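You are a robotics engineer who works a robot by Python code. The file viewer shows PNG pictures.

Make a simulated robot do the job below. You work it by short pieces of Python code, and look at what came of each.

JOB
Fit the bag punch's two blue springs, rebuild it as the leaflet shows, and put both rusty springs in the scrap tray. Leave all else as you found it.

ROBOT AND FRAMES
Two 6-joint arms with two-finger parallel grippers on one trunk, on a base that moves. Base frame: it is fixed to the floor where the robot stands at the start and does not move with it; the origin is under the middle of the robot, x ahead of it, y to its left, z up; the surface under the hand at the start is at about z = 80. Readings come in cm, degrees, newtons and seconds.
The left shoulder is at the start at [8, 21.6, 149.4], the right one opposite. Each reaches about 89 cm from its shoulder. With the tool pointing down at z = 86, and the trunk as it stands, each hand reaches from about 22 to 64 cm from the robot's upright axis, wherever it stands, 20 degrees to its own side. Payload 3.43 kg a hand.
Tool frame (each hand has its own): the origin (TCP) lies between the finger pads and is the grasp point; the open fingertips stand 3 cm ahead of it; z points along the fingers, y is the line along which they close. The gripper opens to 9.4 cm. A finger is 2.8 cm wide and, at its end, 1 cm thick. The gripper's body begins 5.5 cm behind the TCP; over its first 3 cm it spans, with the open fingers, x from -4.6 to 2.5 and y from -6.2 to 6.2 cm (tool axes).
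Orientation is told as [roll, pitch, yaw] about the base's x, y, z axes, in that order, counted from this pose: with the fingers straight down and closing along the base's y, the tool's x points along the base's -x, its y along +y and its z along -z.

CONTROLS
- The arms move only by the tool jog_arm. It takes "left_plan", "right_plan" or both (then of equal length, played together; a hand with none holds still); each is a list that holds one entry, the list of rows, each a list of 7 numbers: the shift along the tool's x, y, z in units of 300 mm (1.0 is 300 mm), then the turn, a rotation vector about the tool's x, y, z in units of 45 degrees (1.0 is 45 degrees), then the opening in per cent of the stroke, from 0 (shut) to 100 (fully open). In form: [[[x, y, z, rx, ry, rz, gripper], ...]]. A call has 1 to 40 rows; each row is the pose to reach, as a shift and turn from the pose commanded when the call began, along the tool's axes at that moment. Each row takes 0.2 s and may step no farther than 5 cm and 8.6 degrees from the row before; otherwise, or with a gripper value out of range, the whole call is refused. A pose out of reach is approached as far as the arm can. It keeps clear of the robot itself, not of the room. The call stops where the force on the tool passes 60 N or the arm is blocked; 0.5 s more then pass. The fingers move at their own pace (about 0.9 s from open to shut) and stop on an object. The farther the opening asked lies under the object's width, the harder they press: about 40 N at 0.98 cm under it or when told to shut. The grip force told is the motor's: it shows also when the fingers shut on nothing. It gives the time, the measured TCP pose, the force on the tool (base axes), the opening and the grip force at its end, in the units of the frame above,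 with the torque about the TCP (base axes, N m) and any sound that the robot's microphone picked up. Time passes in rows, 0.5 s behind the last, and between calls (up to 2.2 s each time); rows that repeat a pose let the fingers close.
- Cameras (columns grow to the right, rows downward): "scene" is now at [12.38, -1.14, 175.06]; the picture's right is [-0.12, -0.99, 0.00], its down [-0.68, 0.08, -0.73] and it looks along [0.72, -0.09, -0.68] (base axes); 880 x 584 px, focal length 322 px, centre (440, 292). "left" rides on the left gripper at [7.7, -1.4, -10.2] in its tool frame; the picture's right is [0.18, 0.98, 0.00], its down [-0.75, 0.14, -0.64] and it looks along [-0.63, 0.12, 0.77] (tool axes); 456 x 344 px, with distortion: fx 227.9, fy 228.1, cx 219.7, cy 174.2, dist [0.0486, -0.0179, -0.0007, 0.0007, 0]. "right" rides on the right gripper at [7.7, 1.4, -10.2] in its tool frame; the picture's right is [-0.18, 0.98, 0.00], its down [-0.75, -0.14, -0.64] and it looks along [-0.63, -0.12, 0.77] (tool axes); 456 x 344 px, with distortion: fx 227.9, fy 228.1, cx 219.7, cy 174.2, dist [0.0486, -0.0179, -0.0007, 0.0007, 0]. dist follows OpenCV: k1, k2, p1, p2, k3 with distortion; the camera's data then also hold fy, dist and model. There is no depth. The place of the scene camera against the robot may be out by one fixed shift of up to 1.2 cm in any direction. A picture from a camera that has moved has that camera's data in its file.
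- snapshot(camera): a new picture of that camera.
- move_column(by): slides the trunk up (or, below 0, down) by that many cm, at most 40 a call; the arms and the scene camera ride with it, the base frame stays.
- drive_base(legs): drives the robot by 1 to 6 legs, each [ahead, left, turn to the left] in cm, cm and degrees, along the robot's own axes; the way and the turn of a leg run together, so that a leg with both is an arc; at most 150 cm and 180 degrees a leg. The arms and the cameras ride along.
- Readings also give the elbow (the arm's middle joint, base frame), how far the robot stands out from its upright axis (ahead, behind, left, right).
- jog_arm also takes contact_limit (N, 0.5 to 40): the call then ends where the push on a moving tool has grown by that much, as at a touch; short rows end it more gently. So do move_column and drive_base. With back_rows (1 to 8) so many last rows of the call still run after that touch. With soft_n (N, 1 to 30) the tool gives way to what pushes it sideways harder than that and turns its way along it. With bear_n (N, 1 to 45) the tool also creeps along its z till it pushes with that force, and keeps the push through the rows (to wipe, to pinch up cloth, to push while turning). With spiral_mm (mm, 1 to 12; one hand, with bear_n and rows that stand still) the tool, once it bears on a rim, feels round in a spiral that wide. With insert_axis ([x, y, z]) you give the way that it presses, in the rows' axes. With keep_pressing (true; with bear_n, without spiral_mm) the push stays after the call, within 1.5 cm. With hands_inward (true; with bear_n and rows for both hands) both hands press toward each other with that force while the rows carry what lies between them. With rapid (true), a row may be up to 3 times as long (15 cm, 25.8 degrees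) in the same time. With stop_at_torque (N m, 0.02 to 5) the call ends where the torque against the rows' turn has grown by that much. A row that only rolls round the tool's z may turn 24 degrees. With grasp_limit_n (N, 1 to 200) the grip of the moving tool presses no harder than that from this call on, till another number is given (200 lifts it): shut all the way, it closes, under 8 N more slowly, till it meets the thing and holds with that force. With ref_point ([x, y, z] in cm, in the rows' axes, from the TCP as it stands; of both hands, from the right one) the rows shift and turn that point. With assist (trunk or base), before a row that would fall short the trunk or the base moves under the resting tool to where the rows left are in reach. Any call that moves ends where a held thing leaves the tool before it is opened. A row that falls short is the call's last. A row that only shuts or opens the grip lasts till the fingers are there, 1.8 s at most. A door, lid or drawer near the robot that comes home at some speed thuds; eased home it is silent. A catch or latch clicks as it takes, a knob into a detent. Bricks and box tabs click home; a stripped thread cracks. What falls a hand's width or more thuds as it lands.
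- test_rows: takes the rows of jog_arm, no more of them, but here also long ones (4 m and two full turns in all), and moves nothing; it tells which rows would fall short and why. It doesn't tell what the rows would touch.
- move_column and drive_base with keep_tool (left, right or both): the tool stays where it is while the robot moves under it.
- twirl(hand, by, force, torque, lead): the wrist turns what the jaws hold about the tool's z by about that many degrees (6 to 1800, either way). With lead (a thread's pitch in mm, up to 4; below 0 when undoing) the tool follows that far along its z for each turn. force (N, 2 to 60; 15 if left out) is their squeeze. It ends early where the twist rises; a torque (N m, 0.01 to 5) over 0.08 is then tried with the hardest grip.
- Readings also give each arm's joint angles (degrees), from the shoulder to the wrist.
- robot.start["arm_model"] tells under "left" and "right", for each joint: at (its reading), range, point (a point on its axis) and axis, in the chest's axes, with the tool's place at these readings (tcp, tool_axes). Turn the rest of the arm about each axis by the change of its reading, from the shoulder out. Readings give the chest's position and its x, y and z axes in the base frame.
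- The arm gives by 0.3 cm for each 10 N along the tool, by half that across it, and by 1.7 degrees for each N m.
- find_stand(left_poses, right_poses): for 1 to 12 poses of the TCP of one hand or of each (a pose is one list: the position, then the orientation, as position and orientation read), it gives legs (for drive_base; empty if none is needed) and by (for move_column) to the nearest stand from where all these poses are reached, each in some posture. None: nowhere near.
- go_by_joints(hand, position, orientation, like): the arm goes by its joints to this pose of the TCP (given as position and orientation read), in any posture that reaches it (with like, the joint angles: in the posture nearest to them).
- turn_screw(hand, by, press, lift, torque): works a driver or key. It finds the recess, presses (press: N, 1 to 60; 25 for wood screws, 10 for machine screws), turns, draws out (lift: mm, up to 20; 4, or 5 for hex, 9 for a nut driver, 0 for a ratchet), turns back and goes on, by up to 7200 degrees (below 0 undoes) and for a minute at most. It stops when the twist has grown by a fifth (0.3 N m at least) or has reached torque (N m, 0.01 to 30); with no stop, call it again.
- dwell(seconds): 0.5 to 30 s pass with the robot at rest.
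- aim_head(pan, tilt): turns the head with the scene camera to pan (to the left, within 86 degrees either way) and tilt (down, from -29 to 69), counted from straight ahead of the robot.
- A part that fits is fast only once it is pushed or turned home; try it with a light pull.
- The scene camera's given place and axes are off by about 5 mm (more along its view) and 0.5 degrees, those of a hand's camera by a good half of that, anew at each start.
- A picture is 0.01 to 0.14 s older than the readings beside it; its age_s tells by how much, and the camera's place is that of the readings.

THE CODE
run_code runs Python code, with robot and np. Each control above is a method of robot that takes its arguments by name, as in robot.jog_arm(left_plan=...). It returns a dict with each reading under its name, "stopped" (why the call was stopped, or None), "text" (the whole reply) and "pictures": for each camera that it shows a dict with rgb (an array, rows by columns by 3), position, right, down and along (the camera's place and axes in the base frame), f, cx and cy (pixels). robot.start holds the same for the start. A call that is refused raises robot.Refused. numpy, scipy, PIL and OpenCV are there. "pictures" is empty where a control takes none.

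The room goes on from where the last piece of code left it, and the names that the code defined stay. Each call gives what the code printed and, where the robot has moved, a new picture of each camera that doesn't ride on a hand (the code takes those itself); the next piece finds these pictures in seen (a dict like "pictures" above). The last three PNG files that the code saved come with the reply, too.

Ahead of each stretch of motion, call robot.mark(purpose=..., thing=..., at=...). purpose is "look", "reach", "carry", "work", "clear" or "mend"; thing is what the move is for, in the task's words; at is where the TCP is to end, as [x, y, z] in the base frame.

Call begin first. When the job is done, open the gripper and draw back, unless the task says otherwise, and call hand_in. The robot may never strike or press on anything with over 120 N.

Request:
begin()

```text
The code runs in /workdir/runs/start0.
time_s: 0.0
left_position: [46.08, 16.15, 103.11]
left_orientation: [0.0, 0.0, 0.0]
left_ft_force: [-0.4, 1.0, 0.3]
left_torque: [-0.01, -0.03, 0.01]
left_grip_width: 9.4
left_finger_force: 0.1
left_joint angles: [-7.8, 6.9, 0.0, 107.5, 0.0, -114.4, 7.8]
left_elbow: [16.01, 20.47, 113.66]
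right_position: [55.2, -26.32, 103.01]
right_orientation: [-0.1, 0.1, 0.0]
right_ft_force: [-0.4, 0.3, 0.3]
right_torque: [-0.01, -0.01, -0.01]
right_grip_width: 9.4
right_finger_force: 0.1
right_joint angles: [5.8, 20.5, 0.0, 88.5, 0.0, -109.0, -5.8]
right_elbow: [23.85, -23.34, 116.94]
trunk travel left (down, up): [-82.5, 1.5]
robot x, y, heading: [-0.28, -0.02, -0.1]
stands out: [59.8, 33.2, 30.4, 32.5]
chest position: [0.01, -0.04, 149.33]
chest axes: [[1.0, 0.0, -0.0002], [0.0, 1.0, 0.0], [0.0002, 0.0, 1.0]]
head pan, tilt: [-7.0, 43.1]
at 0 s; pictures: scene
```

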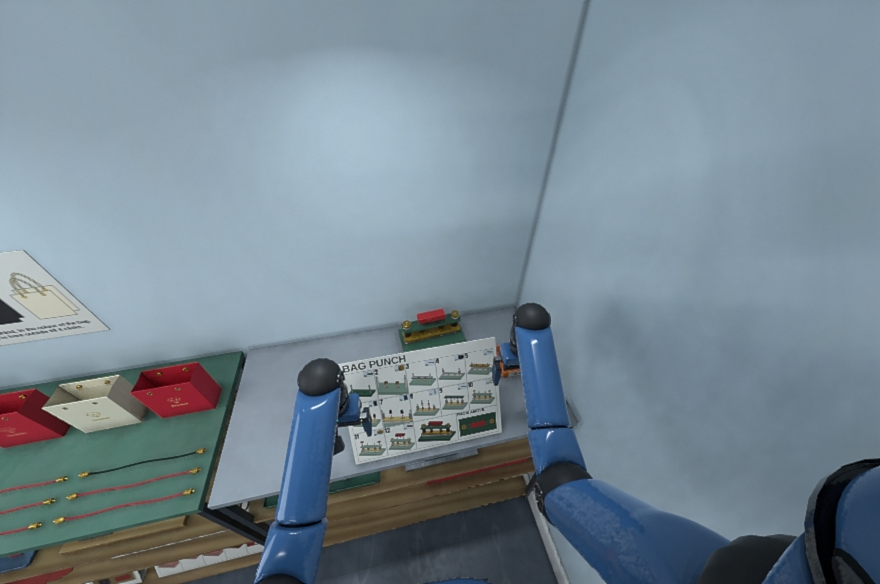

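```python
from PIL import Image
import cv2, json
print(robot.start.keys())
print(robot.start['arm_model'])
def save(p,name,scale=1,crop=None):
    im=Image.fromarray(p['rgb'] if isinstance(p,dict) else p)
    if crop: im=im.crop(crop)
    if scale!=1: im=im.resize((int(im.width*scale),int(im.height*scale)),Image.LANCZOS)
    im.save(name)
s=robot.snapshot(camera='scene'); print(s.keys()); S0=s['pictures']['scene']; print({k:v for k,v in S0.items() if k!='rgb'})
L0=robot.snapshot(camera='left')['pictures']['left']
R0=robot.snapshot(camera='right')['pictures']['right']
print({k:v for k,v in L0.items() if k!='rgb'})
save(S0,'s.png',4,(300,280,600,490)); save(L0,'l.png',2); save(R0,'r.png',2)
```

```text
dict_keys(['stopped', 'text', 'time_s', 'left_position', 'left_orientation', 'left_ft_force', 'left_torque', 'left_grip_width', 'left_finger_force', 'left_joint angles', 'left_elbow', 'right_position', 'right_orientation', 'right_ft_force', 'right_torque', 'right_grip_width', 'right_finger_force', 'right_joint angles', 'right_elbow', 'trunk travel left (down, up)', 'robot x, y, heading', 'stands out', 'chest position', 'chest axes', 'head pan, tilt', 'pictures', 'arm_model'])
{'left': {'at': [-7.83, 6.87, 0.0, 107.51, 0.0, -114.38, 7.83], 'range': [[-107.0, 107.0], [-66.0, 124.0], [0.0, 0.0], [2.0, 147.0], [-164.0, 164.0], [-115.0, 115.0], [-172.0, 172.0]], 'point': [[7.96, 21.57, 10.21], [7.97, 21.57, 0.02], [9.26, 21.39, -10.77], [15.91, 20.47, -35.52], [26.59, 19.01, -34.69], [46.08, 16.33, -25.77], [46.08, 16.33, -32.77]], 'axis': [[-0.0002, 0.0, 1.0], [-0.1362, -0.9907, 0.0], [0.0, 0.0, 0.0], [-0.1362, -0.9907, 0.0], [-0.9022, 0.124, -0.413], [-0.1362, -0.9907, -0.0001], [-0.0003, 0.0, 1.0]], 'slides': [False, False, False, False, False, False, False], 'tcp': [46.08, 16.33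, -46.27], 'tool_axes': [[-1.0, -0.0001, -0.0003], [-0.0001, 1.0, 0.0], [0.0003, 0.0, -1.0]]}, 'right': {'at': [5.78, 20.49, 0.0, 88.53, 0.0, -109.02, -5.78], 'range': [[-107.0, 107.0], [-66.0, 124.0], [0.0, 0.0], [2.0, 147.0], [-164.0, 164.0], [-115.0, 115.0], [-172.0, 172.0]], 'point': [[7.96, -21.56, 10.21], [7.97, -21.56, 0.02], [11.75, -21.94, -10.16], [24.05, -23.19, -32.63], [34.8, -24.28, -32.81], [55.11, -26.33, -25.77], [55.12, -26.33, -32.77]], 'axis': [[0.0002, 0.0, -1.0], [-0.1007, -0.9949, 0.0], [0.0, 0.0, 0.0], [-0.1007, -0.9949, 0.0], [0.9405, -0.0952, 0.3261], [-0.1007, -0.9949, 0.0001], [0.0002, -0.0001, -1.0]], 'slides': [False, False, False, False, False, False, False], 'tcp': [55.12, -26.33, -46.27], 'tool_axes': [[-1.0, 0.0, -0.0002], [0.0, 1.0, -0.0001], [0.0002, -0.0001, -1.0]]}}
dict_keys(['stopped', 'text', 'taken', 'pictures'])
{'position': array([ 12.38,  -1.14, 175.06]), 'right': array([-0.1216, -0.9926,  0.    ]), 'down': array([-0.6785,  0.0831, -0.7299]), 'along': array([ 0.7244, -0.0887, -0.6836]), 'f': 322.3, 'cx': 440.0, 'cy': 292.0, 'age_s': 0.115}
{'position': array([ 38.45,  14.78, 113.05]), 'right': array([-1.831e-01,  9.831e-01, -1.000e-04]), 'down': array([0.7531, 0.1404, 0.6428]), 'along': array([ 0.6319,  0.1176, -0.7661]), 'f': 227.9, 'cx': 219.7, 'cy': 174.2, 'fy': 228.1, 'dist': array([ 0.0486, -0.0179, -0.0007,  0.0007,  0.    ]), 'model': 'radial', 'age_s': 0.102}
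at 0 s; pictures: s.png, l.png, r.png
```

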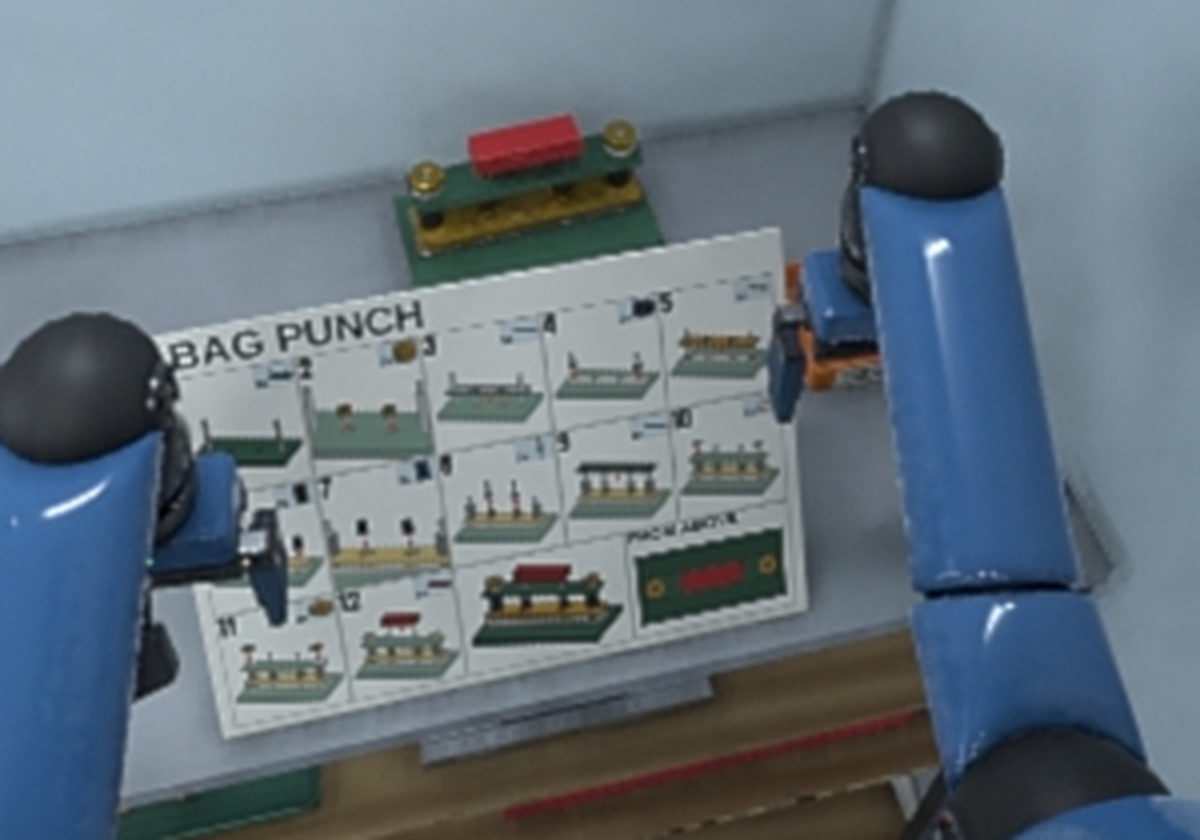

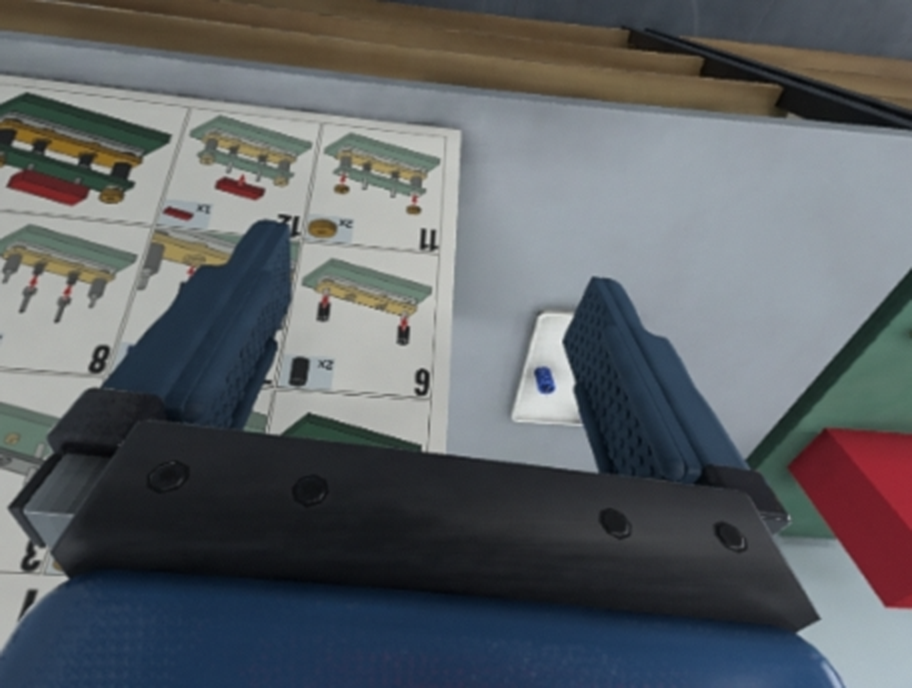

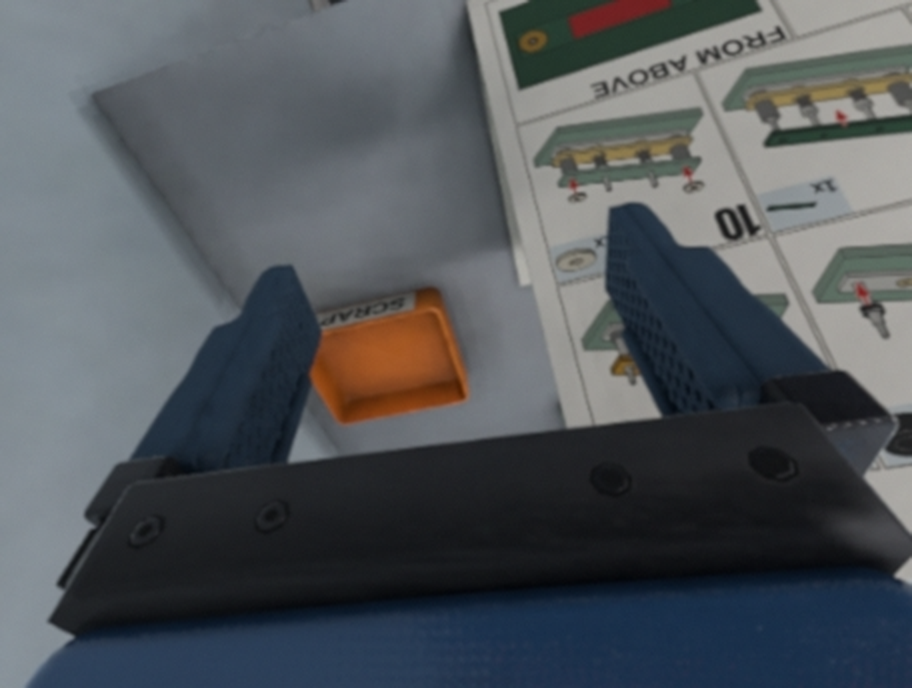

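```python
from scipy.spatial.transform import Rotation as Rot
def ray(p,u,v):
    if 'dist' in p and p['dist'] is not None:
        K=np.array([[p['f'],0,p['cx']],[0,p.get('fy',p['f']),p['cy']],[0,0,1]])
        x,y=cv2.undistortPoints(np.array([[[u,v]]],float),K,np.array(p['dist'],float))[0,0]
    else:
        x,y=(u-p['cx'])/p['f'],(v-p['cy'])/p['f']
    d=np.array(p['along'])+x*np.array(p['right'])+y*np.array(p['down'])
    return np.array(p['position'],float),d/np.linalg.norm(d)
def onz(p,u,v,z):
    o,d=ray(p,u,v); return o+d*(z-o[2])/d[2]
def proj(p,P):
    P=np.atleast_2d(np.array(P,float))-p['position']
    c=np.stack([P@p['right'],P@p['down'],P@p['along']],1)
    x=c[:,0]/c[:,2]; y=c[:,1]/c[:,2]
    if 'dist' in p:
        k1,k2,p1,p2,k3=p['dist']; r2=x*x+y*y; s=1+k1*r2+k2*r2*r2
        x,y=x*s+2*p1*x*y+p2*(r2+2*x*x), y*s+p1*(r2+2*y*y)+2*p2*x*y
    return np.stack([p['f']*x+p['cx'],p.get('fy',p['f'])*y+p['cy']],1)
def tri(*obs):
    A=np.zeros((3,3));b=np.zeros(3);rs=[]
    for p,u,v in obs:
        o,d=ray(p,u,v);M=np.eye(3)-np.outer(d,d);A+=M;b+=M@o;rs.append((o,d))
    X=np.linalg.solve(A,b)
    return X,[round(float(np.linalg.norm(np.cross(X-o,d))),2) for o,d in rs]
np.set_printoptions(precision=2,suppress=True)
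print('leaflet BL',tri((S0,300+226/4,280+738/4),(L0,461/2,129/2)))
print('leaflet 11/6',tri((S0,300+196/4,280+592/4),(L0,455/2,255/2)))
print('from above nut',tri((S0,300+767/4,280+565/4),(R0,533/2,41/2)))
print('10',tri((S0,300+682/4,280+417/4),(R0,738/2,225/2)))
print('scrap corner',tri((S0,300+810/4,280+375/4),(R0,442/2,308/2)))
for n,(u,v) in dict(nutL=(427,177),nutR=(620,135),red=(525,135),baseTL=(395,197),tableR=(868,105),tableBack=(0,245),tfront=(130,800),tfrontR=(905,625),leafTR=(780,228),leafBR=(807,610)).items():
    print(n,[onz(S0,300+u/4,280+v/4,z) for z in (80,87)])
print('dish',onz(L0,544/2,380/2,80.5),onz(L0,512/2,421/2,81),onz(L0,540/2,312/2,81))
print('tray',onz(R0,390/2,360/2,80))
save(S0,'s.png',8,(385,295,485,365))
save(S0,'s2.png',2)
```

```text
leaflet BL (array([46.26, 17.44, 82.01]), [0.19, 0.19])
leaflet 11/6 (array([55.13, 19.32, 83.26]), [0.99, 0.99])
from above nut (array([ 51.51, -20.86,  86.21]), [0.31, 0.31])
10 (array([ 57.6 , -15.08,  96.52]), [0.37, 0.37])
scrap corner (array([ 68.42, -28.71,  82.76]), [0.12, 0.12])
nutL [array([96.44,  1.63, 80.  ]), array([90.25,  1.42, 87.  ])]
nutR [array([ 99.67, -17.91,  80.  ]), array([ 93.24, -16.68,  87.  ])]
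red [array([100.83,  -8.42,  80.  ]), array([94.32, -7.89, 87.  ])]
baseTL [array([94.27,  4.79, 80.  ]), array([88.24,  4.36, 87.  ])]
tableR [array([100.73, -43.92,  80.  ]), array([ 94.23, -40.77,  87.  ])]
tableBack [array([92.9 , 41.32, 80.  ]), array([86.97, 38.19, 87.  ])]
tfront [array([44.02, 23.78, 80.  ]), array([41.69, 21.95, 87.  ])]
tfrontR [array([ 48.91, -30.98,  80.  ]), array([ 46.22, -28.78,  87.  ])]
leafTR [array([ 86.07, -30.97,  80.  ]), array([ 80.64, -28.77,  87.  ])]
leafBR [array([ 50.84, -24.17,  80.  ]), array([ 48.01, -22.47,  87.  ])]
dish [67.41 30.67 80.5 ] [73.32 29.07 81.  ] [59.3  27.44 81.  ]
tray [ 75.26 -35.06  80.  ]
at 0 s; pictures: s.png, s2.png
```

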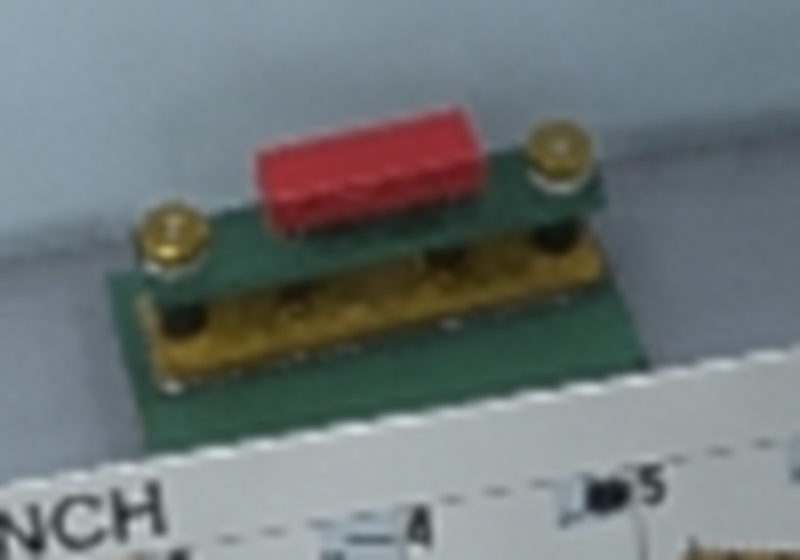

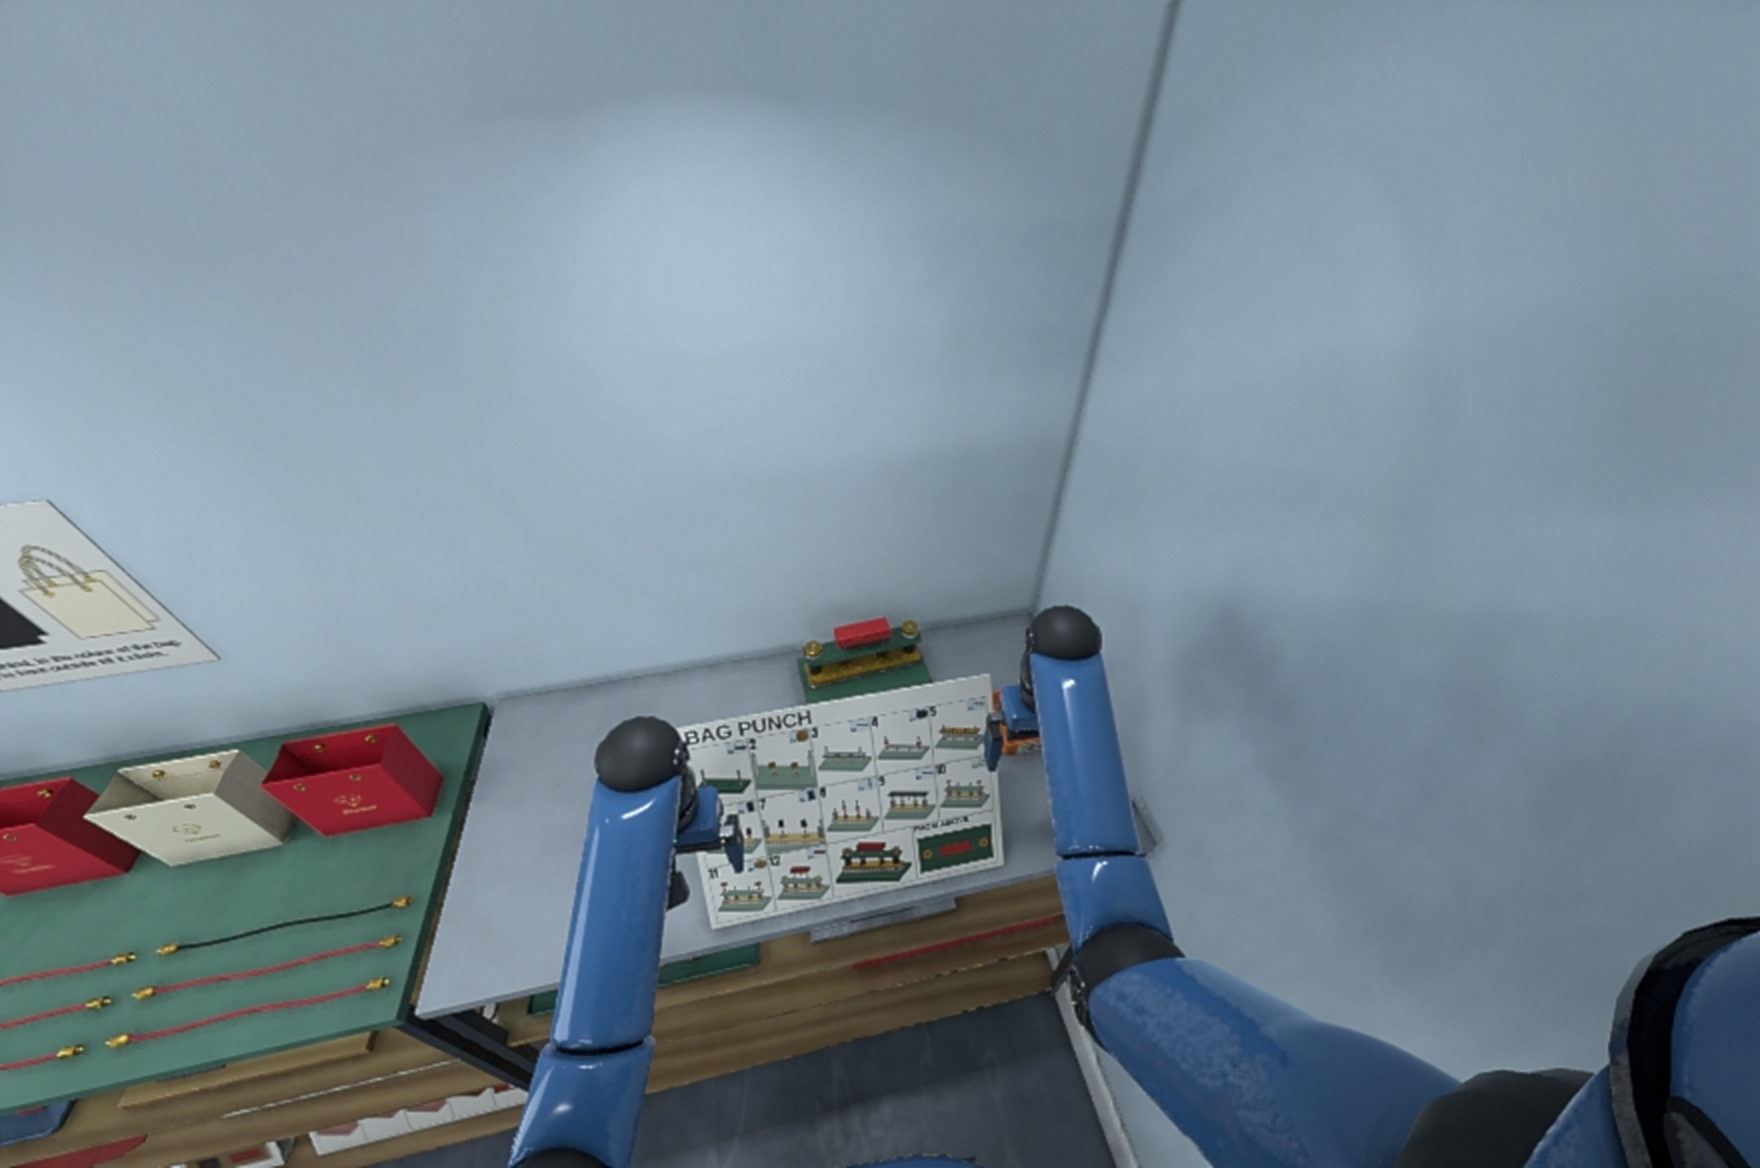

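```python
def grid(p,name,crop,scale,step=10,rot=False,gain=1.0):
    from PIL import ImageDraw
    a=p['rgb'] if isinstance(p,dict) else p
    a=np.clip(a.astype(float)*gain,0,255).astype(np.uint8)
    im=Image.fromarray(a).crop(crop); im=im.resize((int(im.width*scale),int(im.height*scale)),Image.BICUBIC)
    d=ImageDraw.Draw(im)
    for u in range((crop[0]//step+1)*step,crop[2],step):
        x=(u+0.5-crop[0])*scale; d.line([(x,0),(x,8)],fill=(255,255,0)); d.text((x+2,8),str(u),fill=(255,255,0))
    for v in range((crop[1]//step+1)*step,crop[3],step):
        y=(v+0.5-crop[1])*scale; d.line([(0,y),(8,y)],fill=(255,255,0)); d.text((10,y-5),str(v),fill=(255,255,0))
    im.save(name)
def avg(cam,n=6):
    ps=[robot.snapshot(camera=cam)['pictures'][cam] for i in range(n)]
    p=dict(ps[-1]); p['rgb']=np.mean([q['rgb'].astype(float) for q in ps],0).round().astype(np.uint8); return p
S0=avg('scene');L0=avg('left');R0=avg('right')
grid(S0,'s.png',(330,325,520,475),7)
grid(L0,'l.png',(0,20,300,300),4,20)
grid(R0,'r.png',(140,0,456,260),4,20)
```

```text
at 0 s; pictures: s.png, l.png, r.png
```

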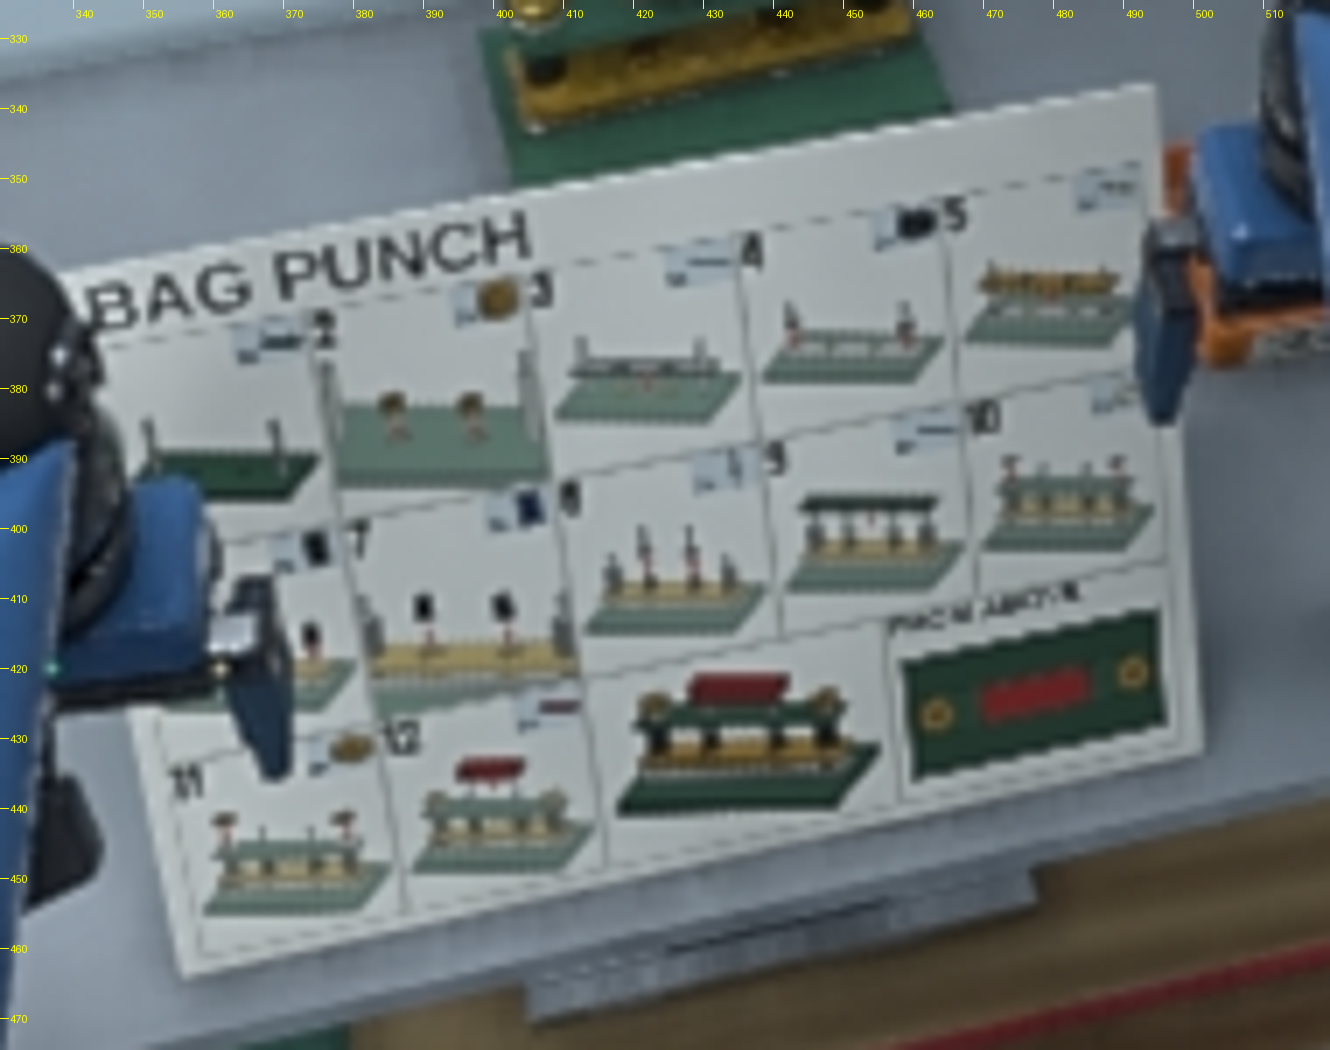

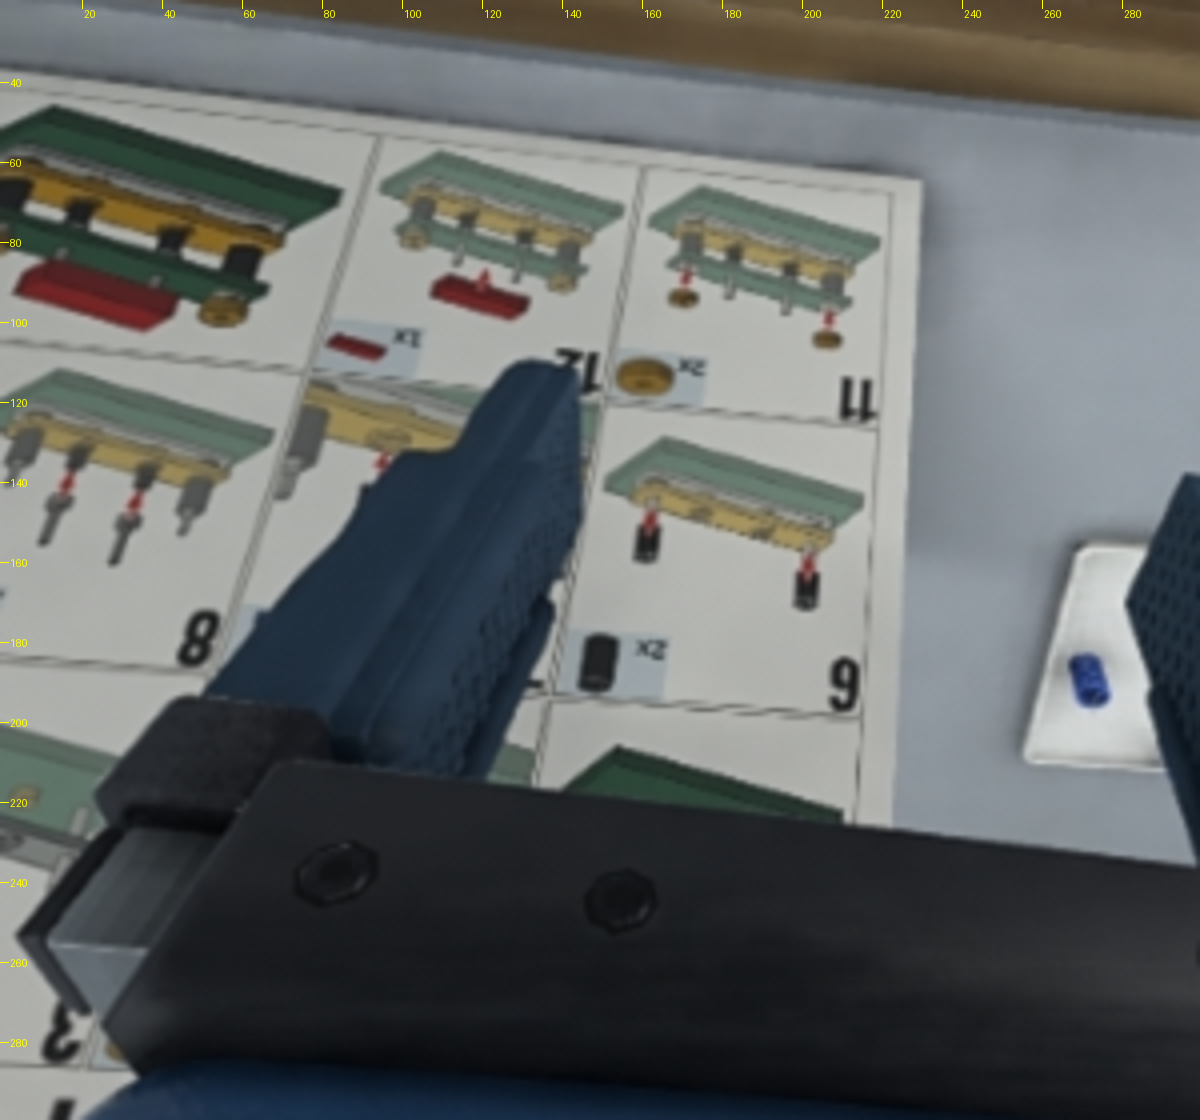

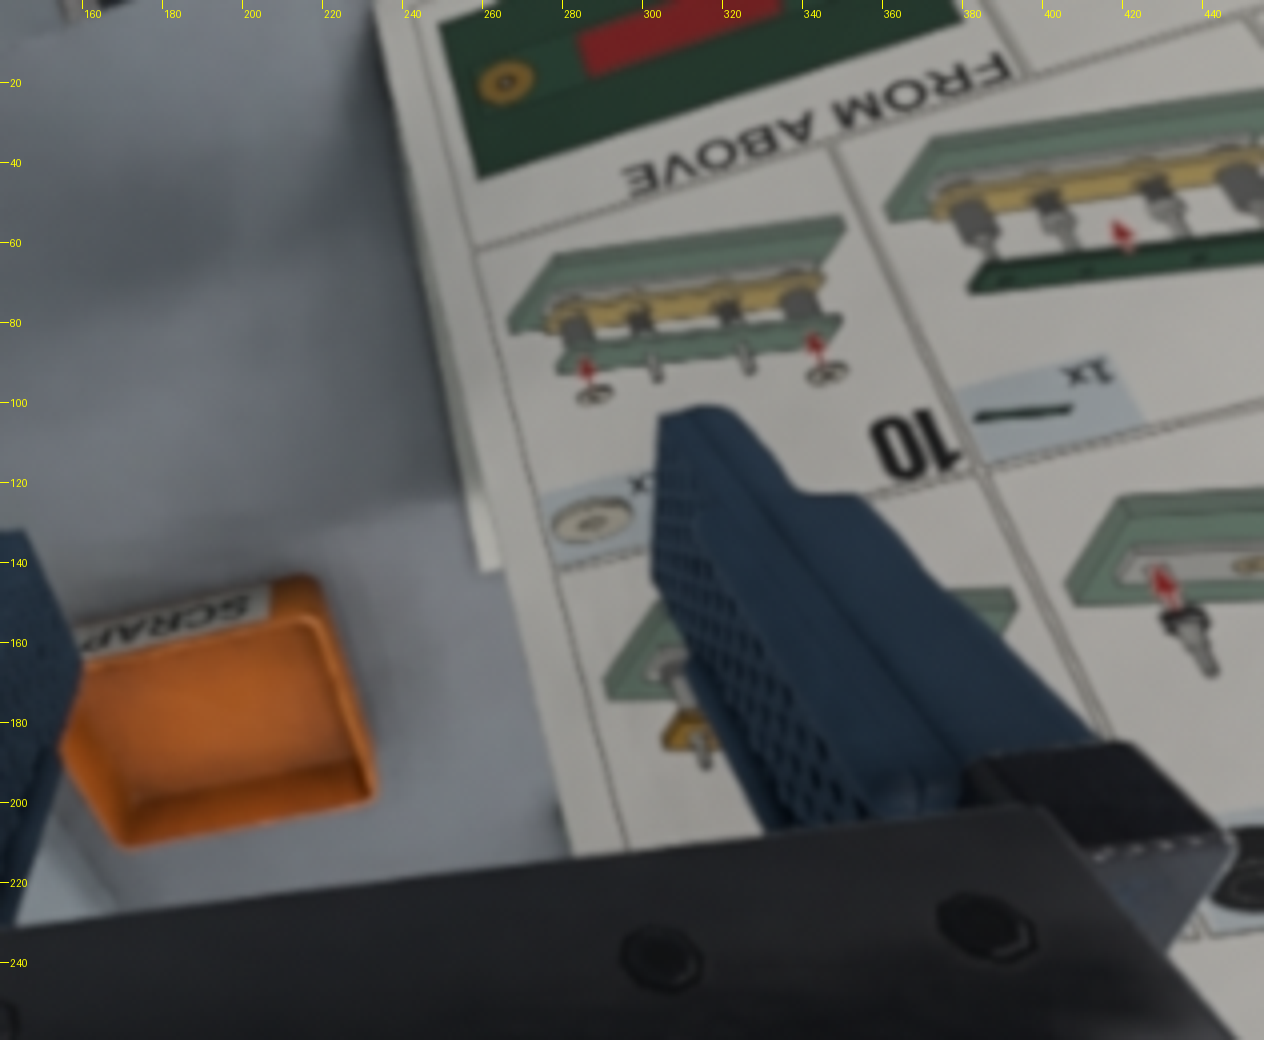

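```python
from scipy.optimize import least_squares
obsL=[(0,3,222.5,67.5),(1,3,160.3,61.3),(2,3,94.5,53.3),(0,2,219,126.8),(1,2,151.3,120.3),(2,2,76.5,112.5),(0,1,214.8,198.5),(1,1,137.3,194)]
obsR=[(5,2,258.3,61.8),(4,2,347.8,35.3),(5,1,279,142.3),(4,1,384.5,116.8)]
obsS=[(0,3,358.5,461.1),(2,2,412.8,421.5),(4,1,466.6,383.9),(3,1,438.8,388.4),(5,2,495.9,404.8),(3,0,434.9,358.1)]
def lf(q):
    o=q[:3];yaw,t,w,h=q[3:7]
    r=np.array([np.sin(yaw),-np.cos(yaw),0]);u=np.array([np.cos(yaw)*np.cos(t),np.sin(yaw)*np.cos(t),np.sin(t)])
    return o,r,u,w,h
def res(q):
    o,r,u,w,h=lf(q);e=[]
    for p,ob in((L0,obsL),(R0,obsR),(S0,obsS)):
        for c,rw,a,b in ob: e+=list(proj(p,o+r*w*c+u*h*(3-rw))[0]-(a,b))
    return np.array(e)
f=least_squares(res,[47,17,82,0.1,0.4,8,8]);print(f.x,np.degrees(f.x[3:5]),f.fun)
o,r,u,w,h=lf(f.x);n=np.cross(r,u)
def onplane(p,a,b,o,n):
    c,d=ray(p,a,b);return c+d*((o-c)@n)/(d@n)
for nm,(a,b) in dict(BL=(355.8,464.1),BR=(501.4,431.8),TR=(494.5,336.6),TLish=(338,363)).items(): print(nm,onplane(S0,a,b,o,n))
for z in (88,92,100):
  for P in ([90,1.4,z],[93,-16.7,z]):
    print(P,robot.find_stand(right_poses=[P+[0,0,0]])['text'])
    print(P,robot.find_stand(left_poses=[P+[0,0,0]])['text'])
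```

```text
[46.85 16.79 81.69  0.07  1.05  7.9   8.66] [ 4.27 60.29] [ 0.7   1.08  0.45 -0.4   0.39 -1.01  0.5   0.46 -1.13 -0.13 -0.22 -0.23
  0.11  1.38 -0.89 -0.    1.39  0.99  0.22  1.64 -0.16 -0.76 -0.3   1.38
  0.22  1.85  0.18  2.47  0.41  1.25 -0.34  1.9   0.66  3.03  0.33  2.66]
BL [46.7  17.59 81.53]
BR [ 50.16 -23.58  82.21]
TR [ 64.68 -22.15 107.78]
TLish [ 61.48  18.37 107.47]
[90, 1.4, 88] legs: [[22.5, 7.5, 0.0]]
by: -30.0
[90, 1.4, 88] legs: [[15.0, -15.0, 0.0], [0.0, 0.0, -60.0]]
by: -20.0
[93, -16.7, 88] legs: [[22.5, -7.5, 0.0], [0.0, 0.0, 15.0]]
by: -20.0
[93, -16.7, 88] legs: [[15.0, -15.0, 0.0], [0.0, 0.0, -60.0]]
by: -20.0
[90, 1.4, 92] legs: [[15.0, 15.0, 0.0], [0.0, 0.0, 30.0]]
by: -20.0
[90, 1.4, 92] legs: [[15.0, -7.5, 0.0], [0.0, 0.0, -30.0]]
by: -20.0
[93, -16.7, 92] legs: [[22.5, -7.5, 0.0], [0.0, 0.0, 15.0]]
by: -20.0
[93, -16.7, 92] legs: [[15.0, -15.0, 0.0], [0.0, 0.0, -60.0]]
by: -20.0
[90, 1.4, 100] legs: [[15.0, 15.0, 0.0], [0.0, 0.0, 30.0]]
by: -10.0
[90, 1.4, 100] legs: [[15.0, -15.0, 0.0], [0.0, 0.0, -60.0]]
by: -10.0
[93, -16.7, 100] legs: [[22.5, -7.5, 0.0], [0.0, 0.0, 15.0]]
by: -10.0
[93, -16.7, 100] legs: [[15.0, -15.0, 0.0], [0.0, 0.0, -60.0]]
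by: -10.0
at 0 s; pictures: scene
```

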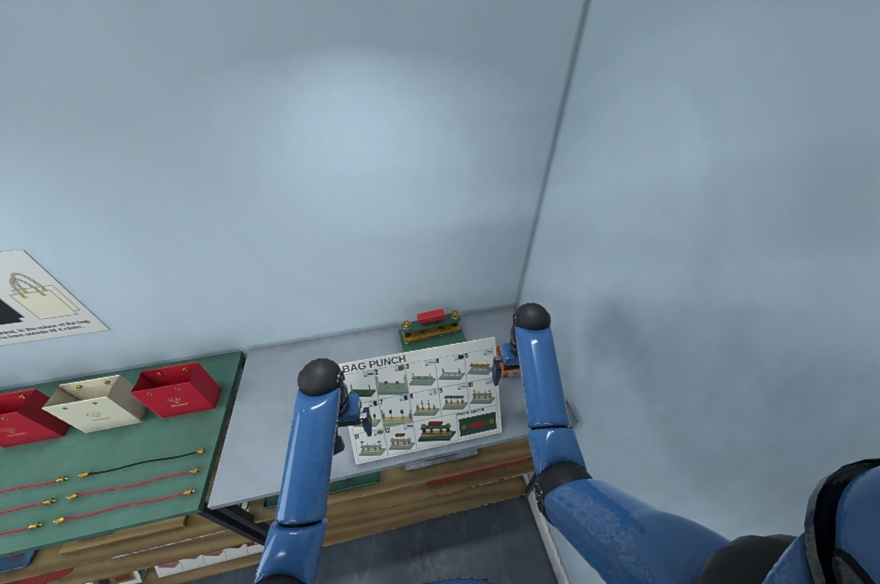

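```python
robot.mark(purpose='look',thing='room in front of the table',at=[55.2,-26.3,103])
r=robot.aim_head(pan=0,tilt=62); print(r['text'])
S1=avg('scene'); print({k:v for k,v in S1.items() if k!='rgb'})
grid(S1,'s.png',(120,120,720,584),2.4,40,gain=1.3)
```

```text
time_s: 1.2
left_position: [46.07, 16.15, 103.11]
left_orientation: [0.0, 0.0, 0.0]
left_ft_force: [0.3, 0.7, 0.9]
left_torque: [-0.02, -0.02, 0.01]
left_grip_width: 9.4
left_finger_force: 0.1
left_joint angles: [-7.8, 6.9, 0.0, 107.5, 0.0, -114.4, 7.8]
left_elbow: [16.01, 20.47, 113.66]
right_position: [55.19, -26.32, 103.02]
right_orientation: [-0.1, 0.1, 0.0]
right_ft_force: [0.2, 0.4, 0.5]
right_torque: [-0.02, 0.0, 0.01]
right_grip_width: 9.4
right_finger_force: 0.1
right_joint angles: [5.8, 20.5, 0.0, 88.5, 0.0, -109.0, -5.8]
right_elbow: [23.85, -23.34, 116.94]
trunk travel left (down, up): [-82.5, 1.5]
robot x, y, heading: [-0.28, -0.02, -0.1]
stands out: [59.8, 33.2, 30.4, 32.5]
chest position: [-0.0, -0.04, 149.33]
chest axes: [[1.0, 0.0, -0.0001], [0.0, 1.0, 0.0], [0.0001, 0.0, 1.0]]
head pan, tilt: [0.1, 62.0]
{'position': array([ 10.19,   0.01, 172.31]), 'right': array([ 0., -1.,  0.]), 'down': array([-0.88, -0.  , -0.47]), 'along': array([ 0.47,  0.  , -0.88]), 'f': 322.3, 'cx': 440.0, 'cy': 292.0, 'age_s': 0.103}
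at 1 s; pictures: scene, s.png
```

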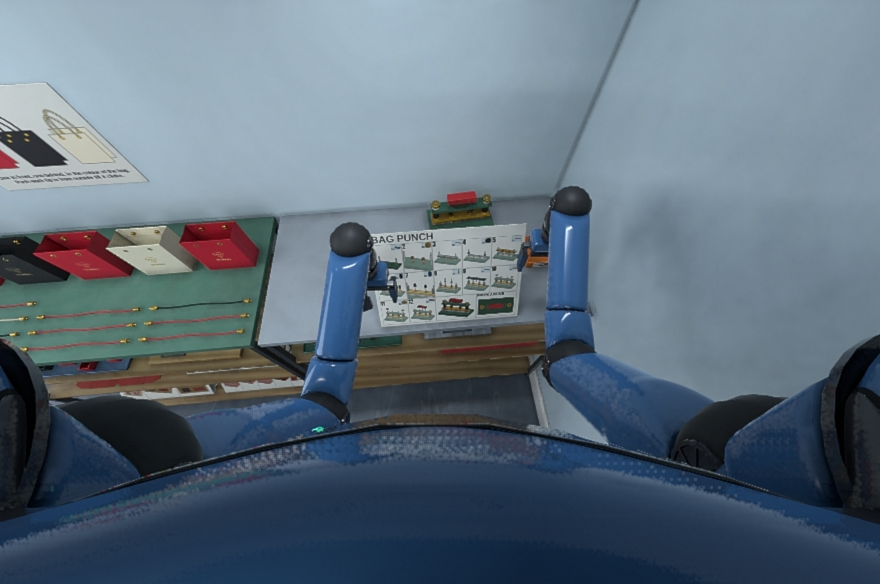

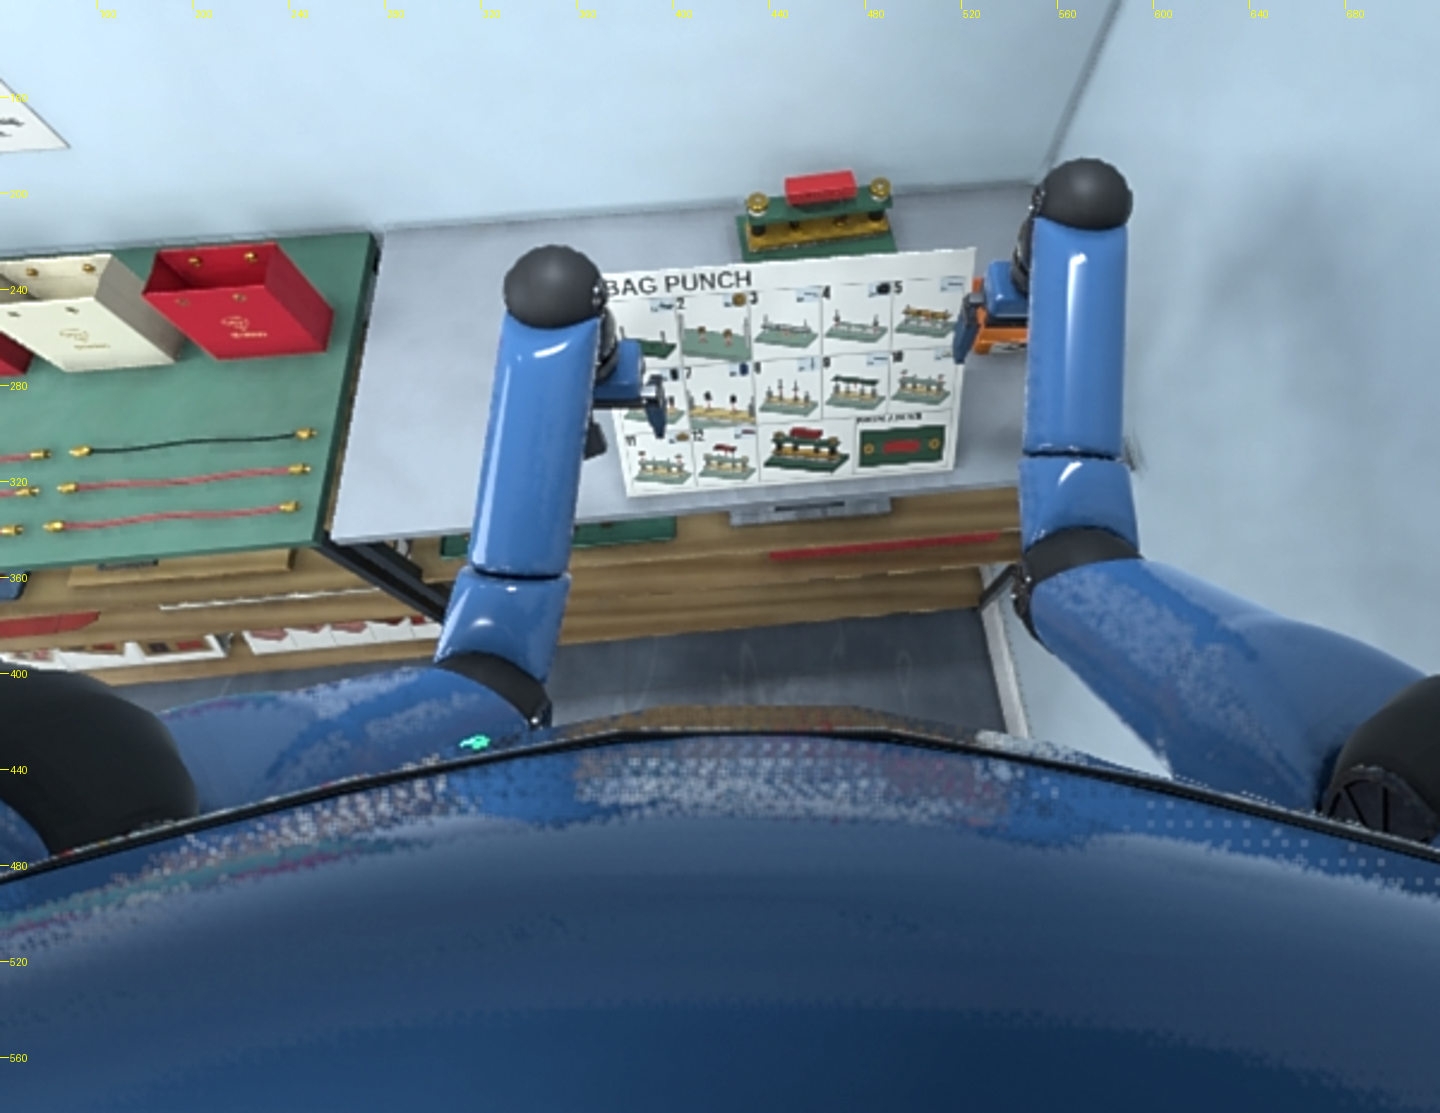

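```python
from scipy.spatial.transform import Slerp
RB=np.diag([-1.,1,-1])
def Rof(rpy): return Rot.from_euler('xyz',rpy,degrees=True).as_matrix()@RB
def rpyof(R): return Rot.from_matrix(R@RB).as_euler('xyz',degrees=True)
AM=robot.start['arm_model']
def fk(hand,q,chest,Rc):
    m=AM[hand];R=np.eye(3);t=np.zeros(3);pts=[]
    for i in range(7):
        p=np.array(m['point'][i]);a=np.array(m['axis'][i]);pts.append(R@p+t)
        if np.linalg.norm(a)<.5: continue
        Ri=Rot.from_rotvec(a/np.linalg.norm(a)*np.radians(q[i]-m['at'][i])).as_matrix()
        t=R@(p-Ri@p)+t;R=R@Ri
    tcp=R@np.array(m['tcp'])+t;Rt=R@np.array(m['tool_axes']).T
    return Rc@tcp+chest,Rc@Rt,np.array(pts)@Rc.T+chest
def Rz(a): return Rot.from_euler('z',a,degrees=True).as_matrix()
IDX=[0,1,3,4,5,6]
def ik(hand,P,R,chest,Rc,q0=None):
    m=AM[hand];q0=np.array(m['at'] if q0 is None else q0,float)
    lo=np.array([m['range'][i][0] for i in IDX]);hi=np.array([m['range'][i][1] for i in IDX])
    def e(x):
        q=np.zeros(7);q[IDX]=x;p,r,_=fk(hand,q,chest,Rc)
        return np.r_[p-P,20*Rot.from_matrix(r@R.T).as_rotvec()]
    f=least_squares(e,np.clip(q0[IDX],lo+.01,hi-.01),bounds=(lo,hi));q=np.zeros(7);q[IDX]=f.x
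    return q,np.linalg.norm(f.fun)
ST=dict(r)
def upd(r):
    for k,v in r.items():
        if k not in('pictures',): ST[k]=v
    return r
def pose(h): return np.array(ST[h+'_position'],float),Rof(ST[h+'_orientation'])
def chest(): return np.array(ST['chest position'],float),np.array(ST['chest axes'],float).T
def show(r,h='right'):
    print('t',r['time_s'],'stop',r['stopped'],'| pos',r[h+'_position'],'ori',r[h+'_orientation'],'F',r[h+'_ft_force'],'T',r[h+'_torque'],'w',r[h+'_grip_width'],'ff',r[h+'_finger_force'],'q',r[h+'_joint angles'],'elb',r[h+'_elbow'],'chest',r['chest position'])
    known=('time_s','left_','right_','trunk travel','robot x','stands out','chest ','head pan')
    ex=[l for l in r['text'].split('\n') if not l.startswith(known)]
    if ex: print('   >>',ex)
print(fk('right',ST['right_joint angles'],*chest()))
A=onz(S1,257.5,345.5,80);B=onz(S1,544,321.5,80);print('front edge',A,B,np.degrees(np.arctan2(B[0]-A[0],A[1]-B[1])))
print('back',onz(S1,279,215,80),onz(S1,551,196,80))
print('skirting',onz(S1,529,374,0),onz(S1,538,424,0),'wall at table front',onz(S1,594,314,80))
for z in (86,88,90): print(z,onz(S1,435.5,203.5,z),onz(S1,486.5,197.5,z))
print(tri((S0,406.3,323.8),(S1,435.5,203.5)),tri((S0,454.5,313.3),(S1,486.5,197.5)))
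for yaw in (-50,-70,-90):
    R=Rof([0,0,yaw]);p=dict(L0);p['position']=np.array([40,18,101])+R@np.array([7.7,-1.4,-10.2]);p['right']=R@[.18,.98,0];p['down']=R@[-.75,.14,-.64];p['along']=R@[-.63,.12,.77]
    print(yaw,proj(p,[[28,0,25],[28,-28,25],[28,28,25],[0,-28,25]]).round().tolist())
```

```text
(array([ 55.12, -26.39, 103.05]), array([[-1., -0.,  0.],
       [-0.,  1., -0.],
       [-0., -0., -1.]]), array([[  7.96, -21.6 , 159.54],
       [  7.97, -21.6 , 149.35],
       [ 11.75, -21.98, 139.17],
       [ 24.05, -23.24, 116.7 ],
       [ 34.8 , -24.33, 116.52],
       [ 55.11, -26.39, 123.55],
       [ 55.12, -26.39, 116.55]]))
front edge [41.19 54.47 80.  ] [ 49.05 -32.11  80.  ] 5.186943129942819
back [91.69 59.99 80.  ] [101.36 -42.67  80.  ]
skirting [ 52.46 -47.4    0.  ] [ 27.66 -48.7    0.  ] wall at table front [ 51.61 -48.15  80.  ]
86 [91.78  1.73 86.  ] [ 94.67 -16.58  86.  ]
88 [89.89  1.69 88.  ] [ 92.71 -16.2   88.  ]
90 [88.    1.65 90.  ] [ 90.75 -15.81  90.  ]
(array([86.21,  1.52, 91.85]), [0.1, 0.1]) (array([ 91.48, -16.05,  89.22]), [0.09, 0.09])
-50 [[151.0, 22.0], [101.0, 80.0], [220.0, -60.0], [16.0, 5.0]]
-70 [[162.0, 48.0], [137.0, 116.0], [200.0, -55.0], [59.0, 78.0]]
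-90 [[177.0, 68.0], [173.0, 136.0], [183.0, -41.0], [105.0, 125.0]]
at 1 s; pictures: none, as the robot has not moved
```

```python
from scipy.interpolate import PchipInterpolator
def path(P0,R0,g0,wps,vmax=3.5,wmax=7.0,n=None,ease=True):
    """wps: list of (pos, R or None, grip or None); returns list of (P,R,g)"""
    Ps=[np.array(P0,float)];Rs=[R0];gs=[g0]
    for p,R,g in wps:
        Ps.append(Ps[-1] if p is None else np.array(p,float));Rs.append(Rs[-1] if R is None else R);gs.append(gs[-1] if g is None else g)
    d=[max(np.linalg.norm(Ps[i+1]-Ps[i])/vmax,np.degrees(Rot.from_matrix(Rs[i+1]@Rs[i].T).magnitude())/wmax,1e-3) for i in range(len(Ps)-1)]
    s=np.r_[0,np.cumsum(d)];T=s[-1]
    fp=PchipInterpolator(s,np.array(Ps));sl=Slerp(s,Rot.from_matrix(np.array(Rs)))
    if n is None: n=max(int(np.ceil(T+(1.5 if ease else 0))),2)
    w=np.ones(n)
    if ease and n>=5: w[0]=.55;w[-1]=.35;w[-2]=.7
    ss=np.minimum(np.cumsum(w)/w.sum()*T,T)
    return [(fp(x),sl(x).as_matrix(),float(np.interp(x,s,gs))) for x in ss]
def torows(P0,R0,pl):
    return [[*(R0.T@(p-P0)/30),*(Rot.from_matrix(R0.T@R).as_rotvec(degrees=True)/45),float(np.clip(g,0,100))] for p,R,g in pl]
G={'left':100,'right':100}
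def mk(h,wps,hold=0,**k):
    P0,R0=pose(h);pl=path(P0,R0,G[h],wps,**k);pl+= [pl[-1]]*hold
    return [[float(x) for x in r] for r in torows(P0,R0,pl)]
def go(h,wps,hold=0,vmax=3.5,wmax=7.0,n=None,ease=True,quiet=False,**kw):
    rows=mk(h,wps,hold,vmax=vmax,wmax=wmax,n=n,ease=ease)
    r=upd(robot.jog_arm(**{h+'_plan':[rows]},**kw));G[h]=rows[-1][6]
    if not quiet: show(r,h)
    return r
rr=mk('right',[([57.5,-29,108.5],Rof([0,0,5]),None),([65,-29,116],Rof([0,0,25]),None)],n=11)
lr=mk('left',[([45,17,102],Rof([0,0,-65]),None)],n=11)
print(robot.test_rows(left_plan=[lr],right_plan=[rr])['text'])
```

```text
right hand would fall short: row 5, 6, 7, 8, 9, 10, 11 (row 5: joint 5 at its end (1 is at the shoulder); short by 1.3 cm and 2.0 degrees; no clear posture reaches the last pose from here; it does with the base 0.0 cm ahead and 10.0 to the left; it does with the tool turned by [-14.0, -6.0, 0.0] degrees about the base axes; with assist the robot looks for a place from which the rows are in reach)
at 1 s; pictures: scene
```

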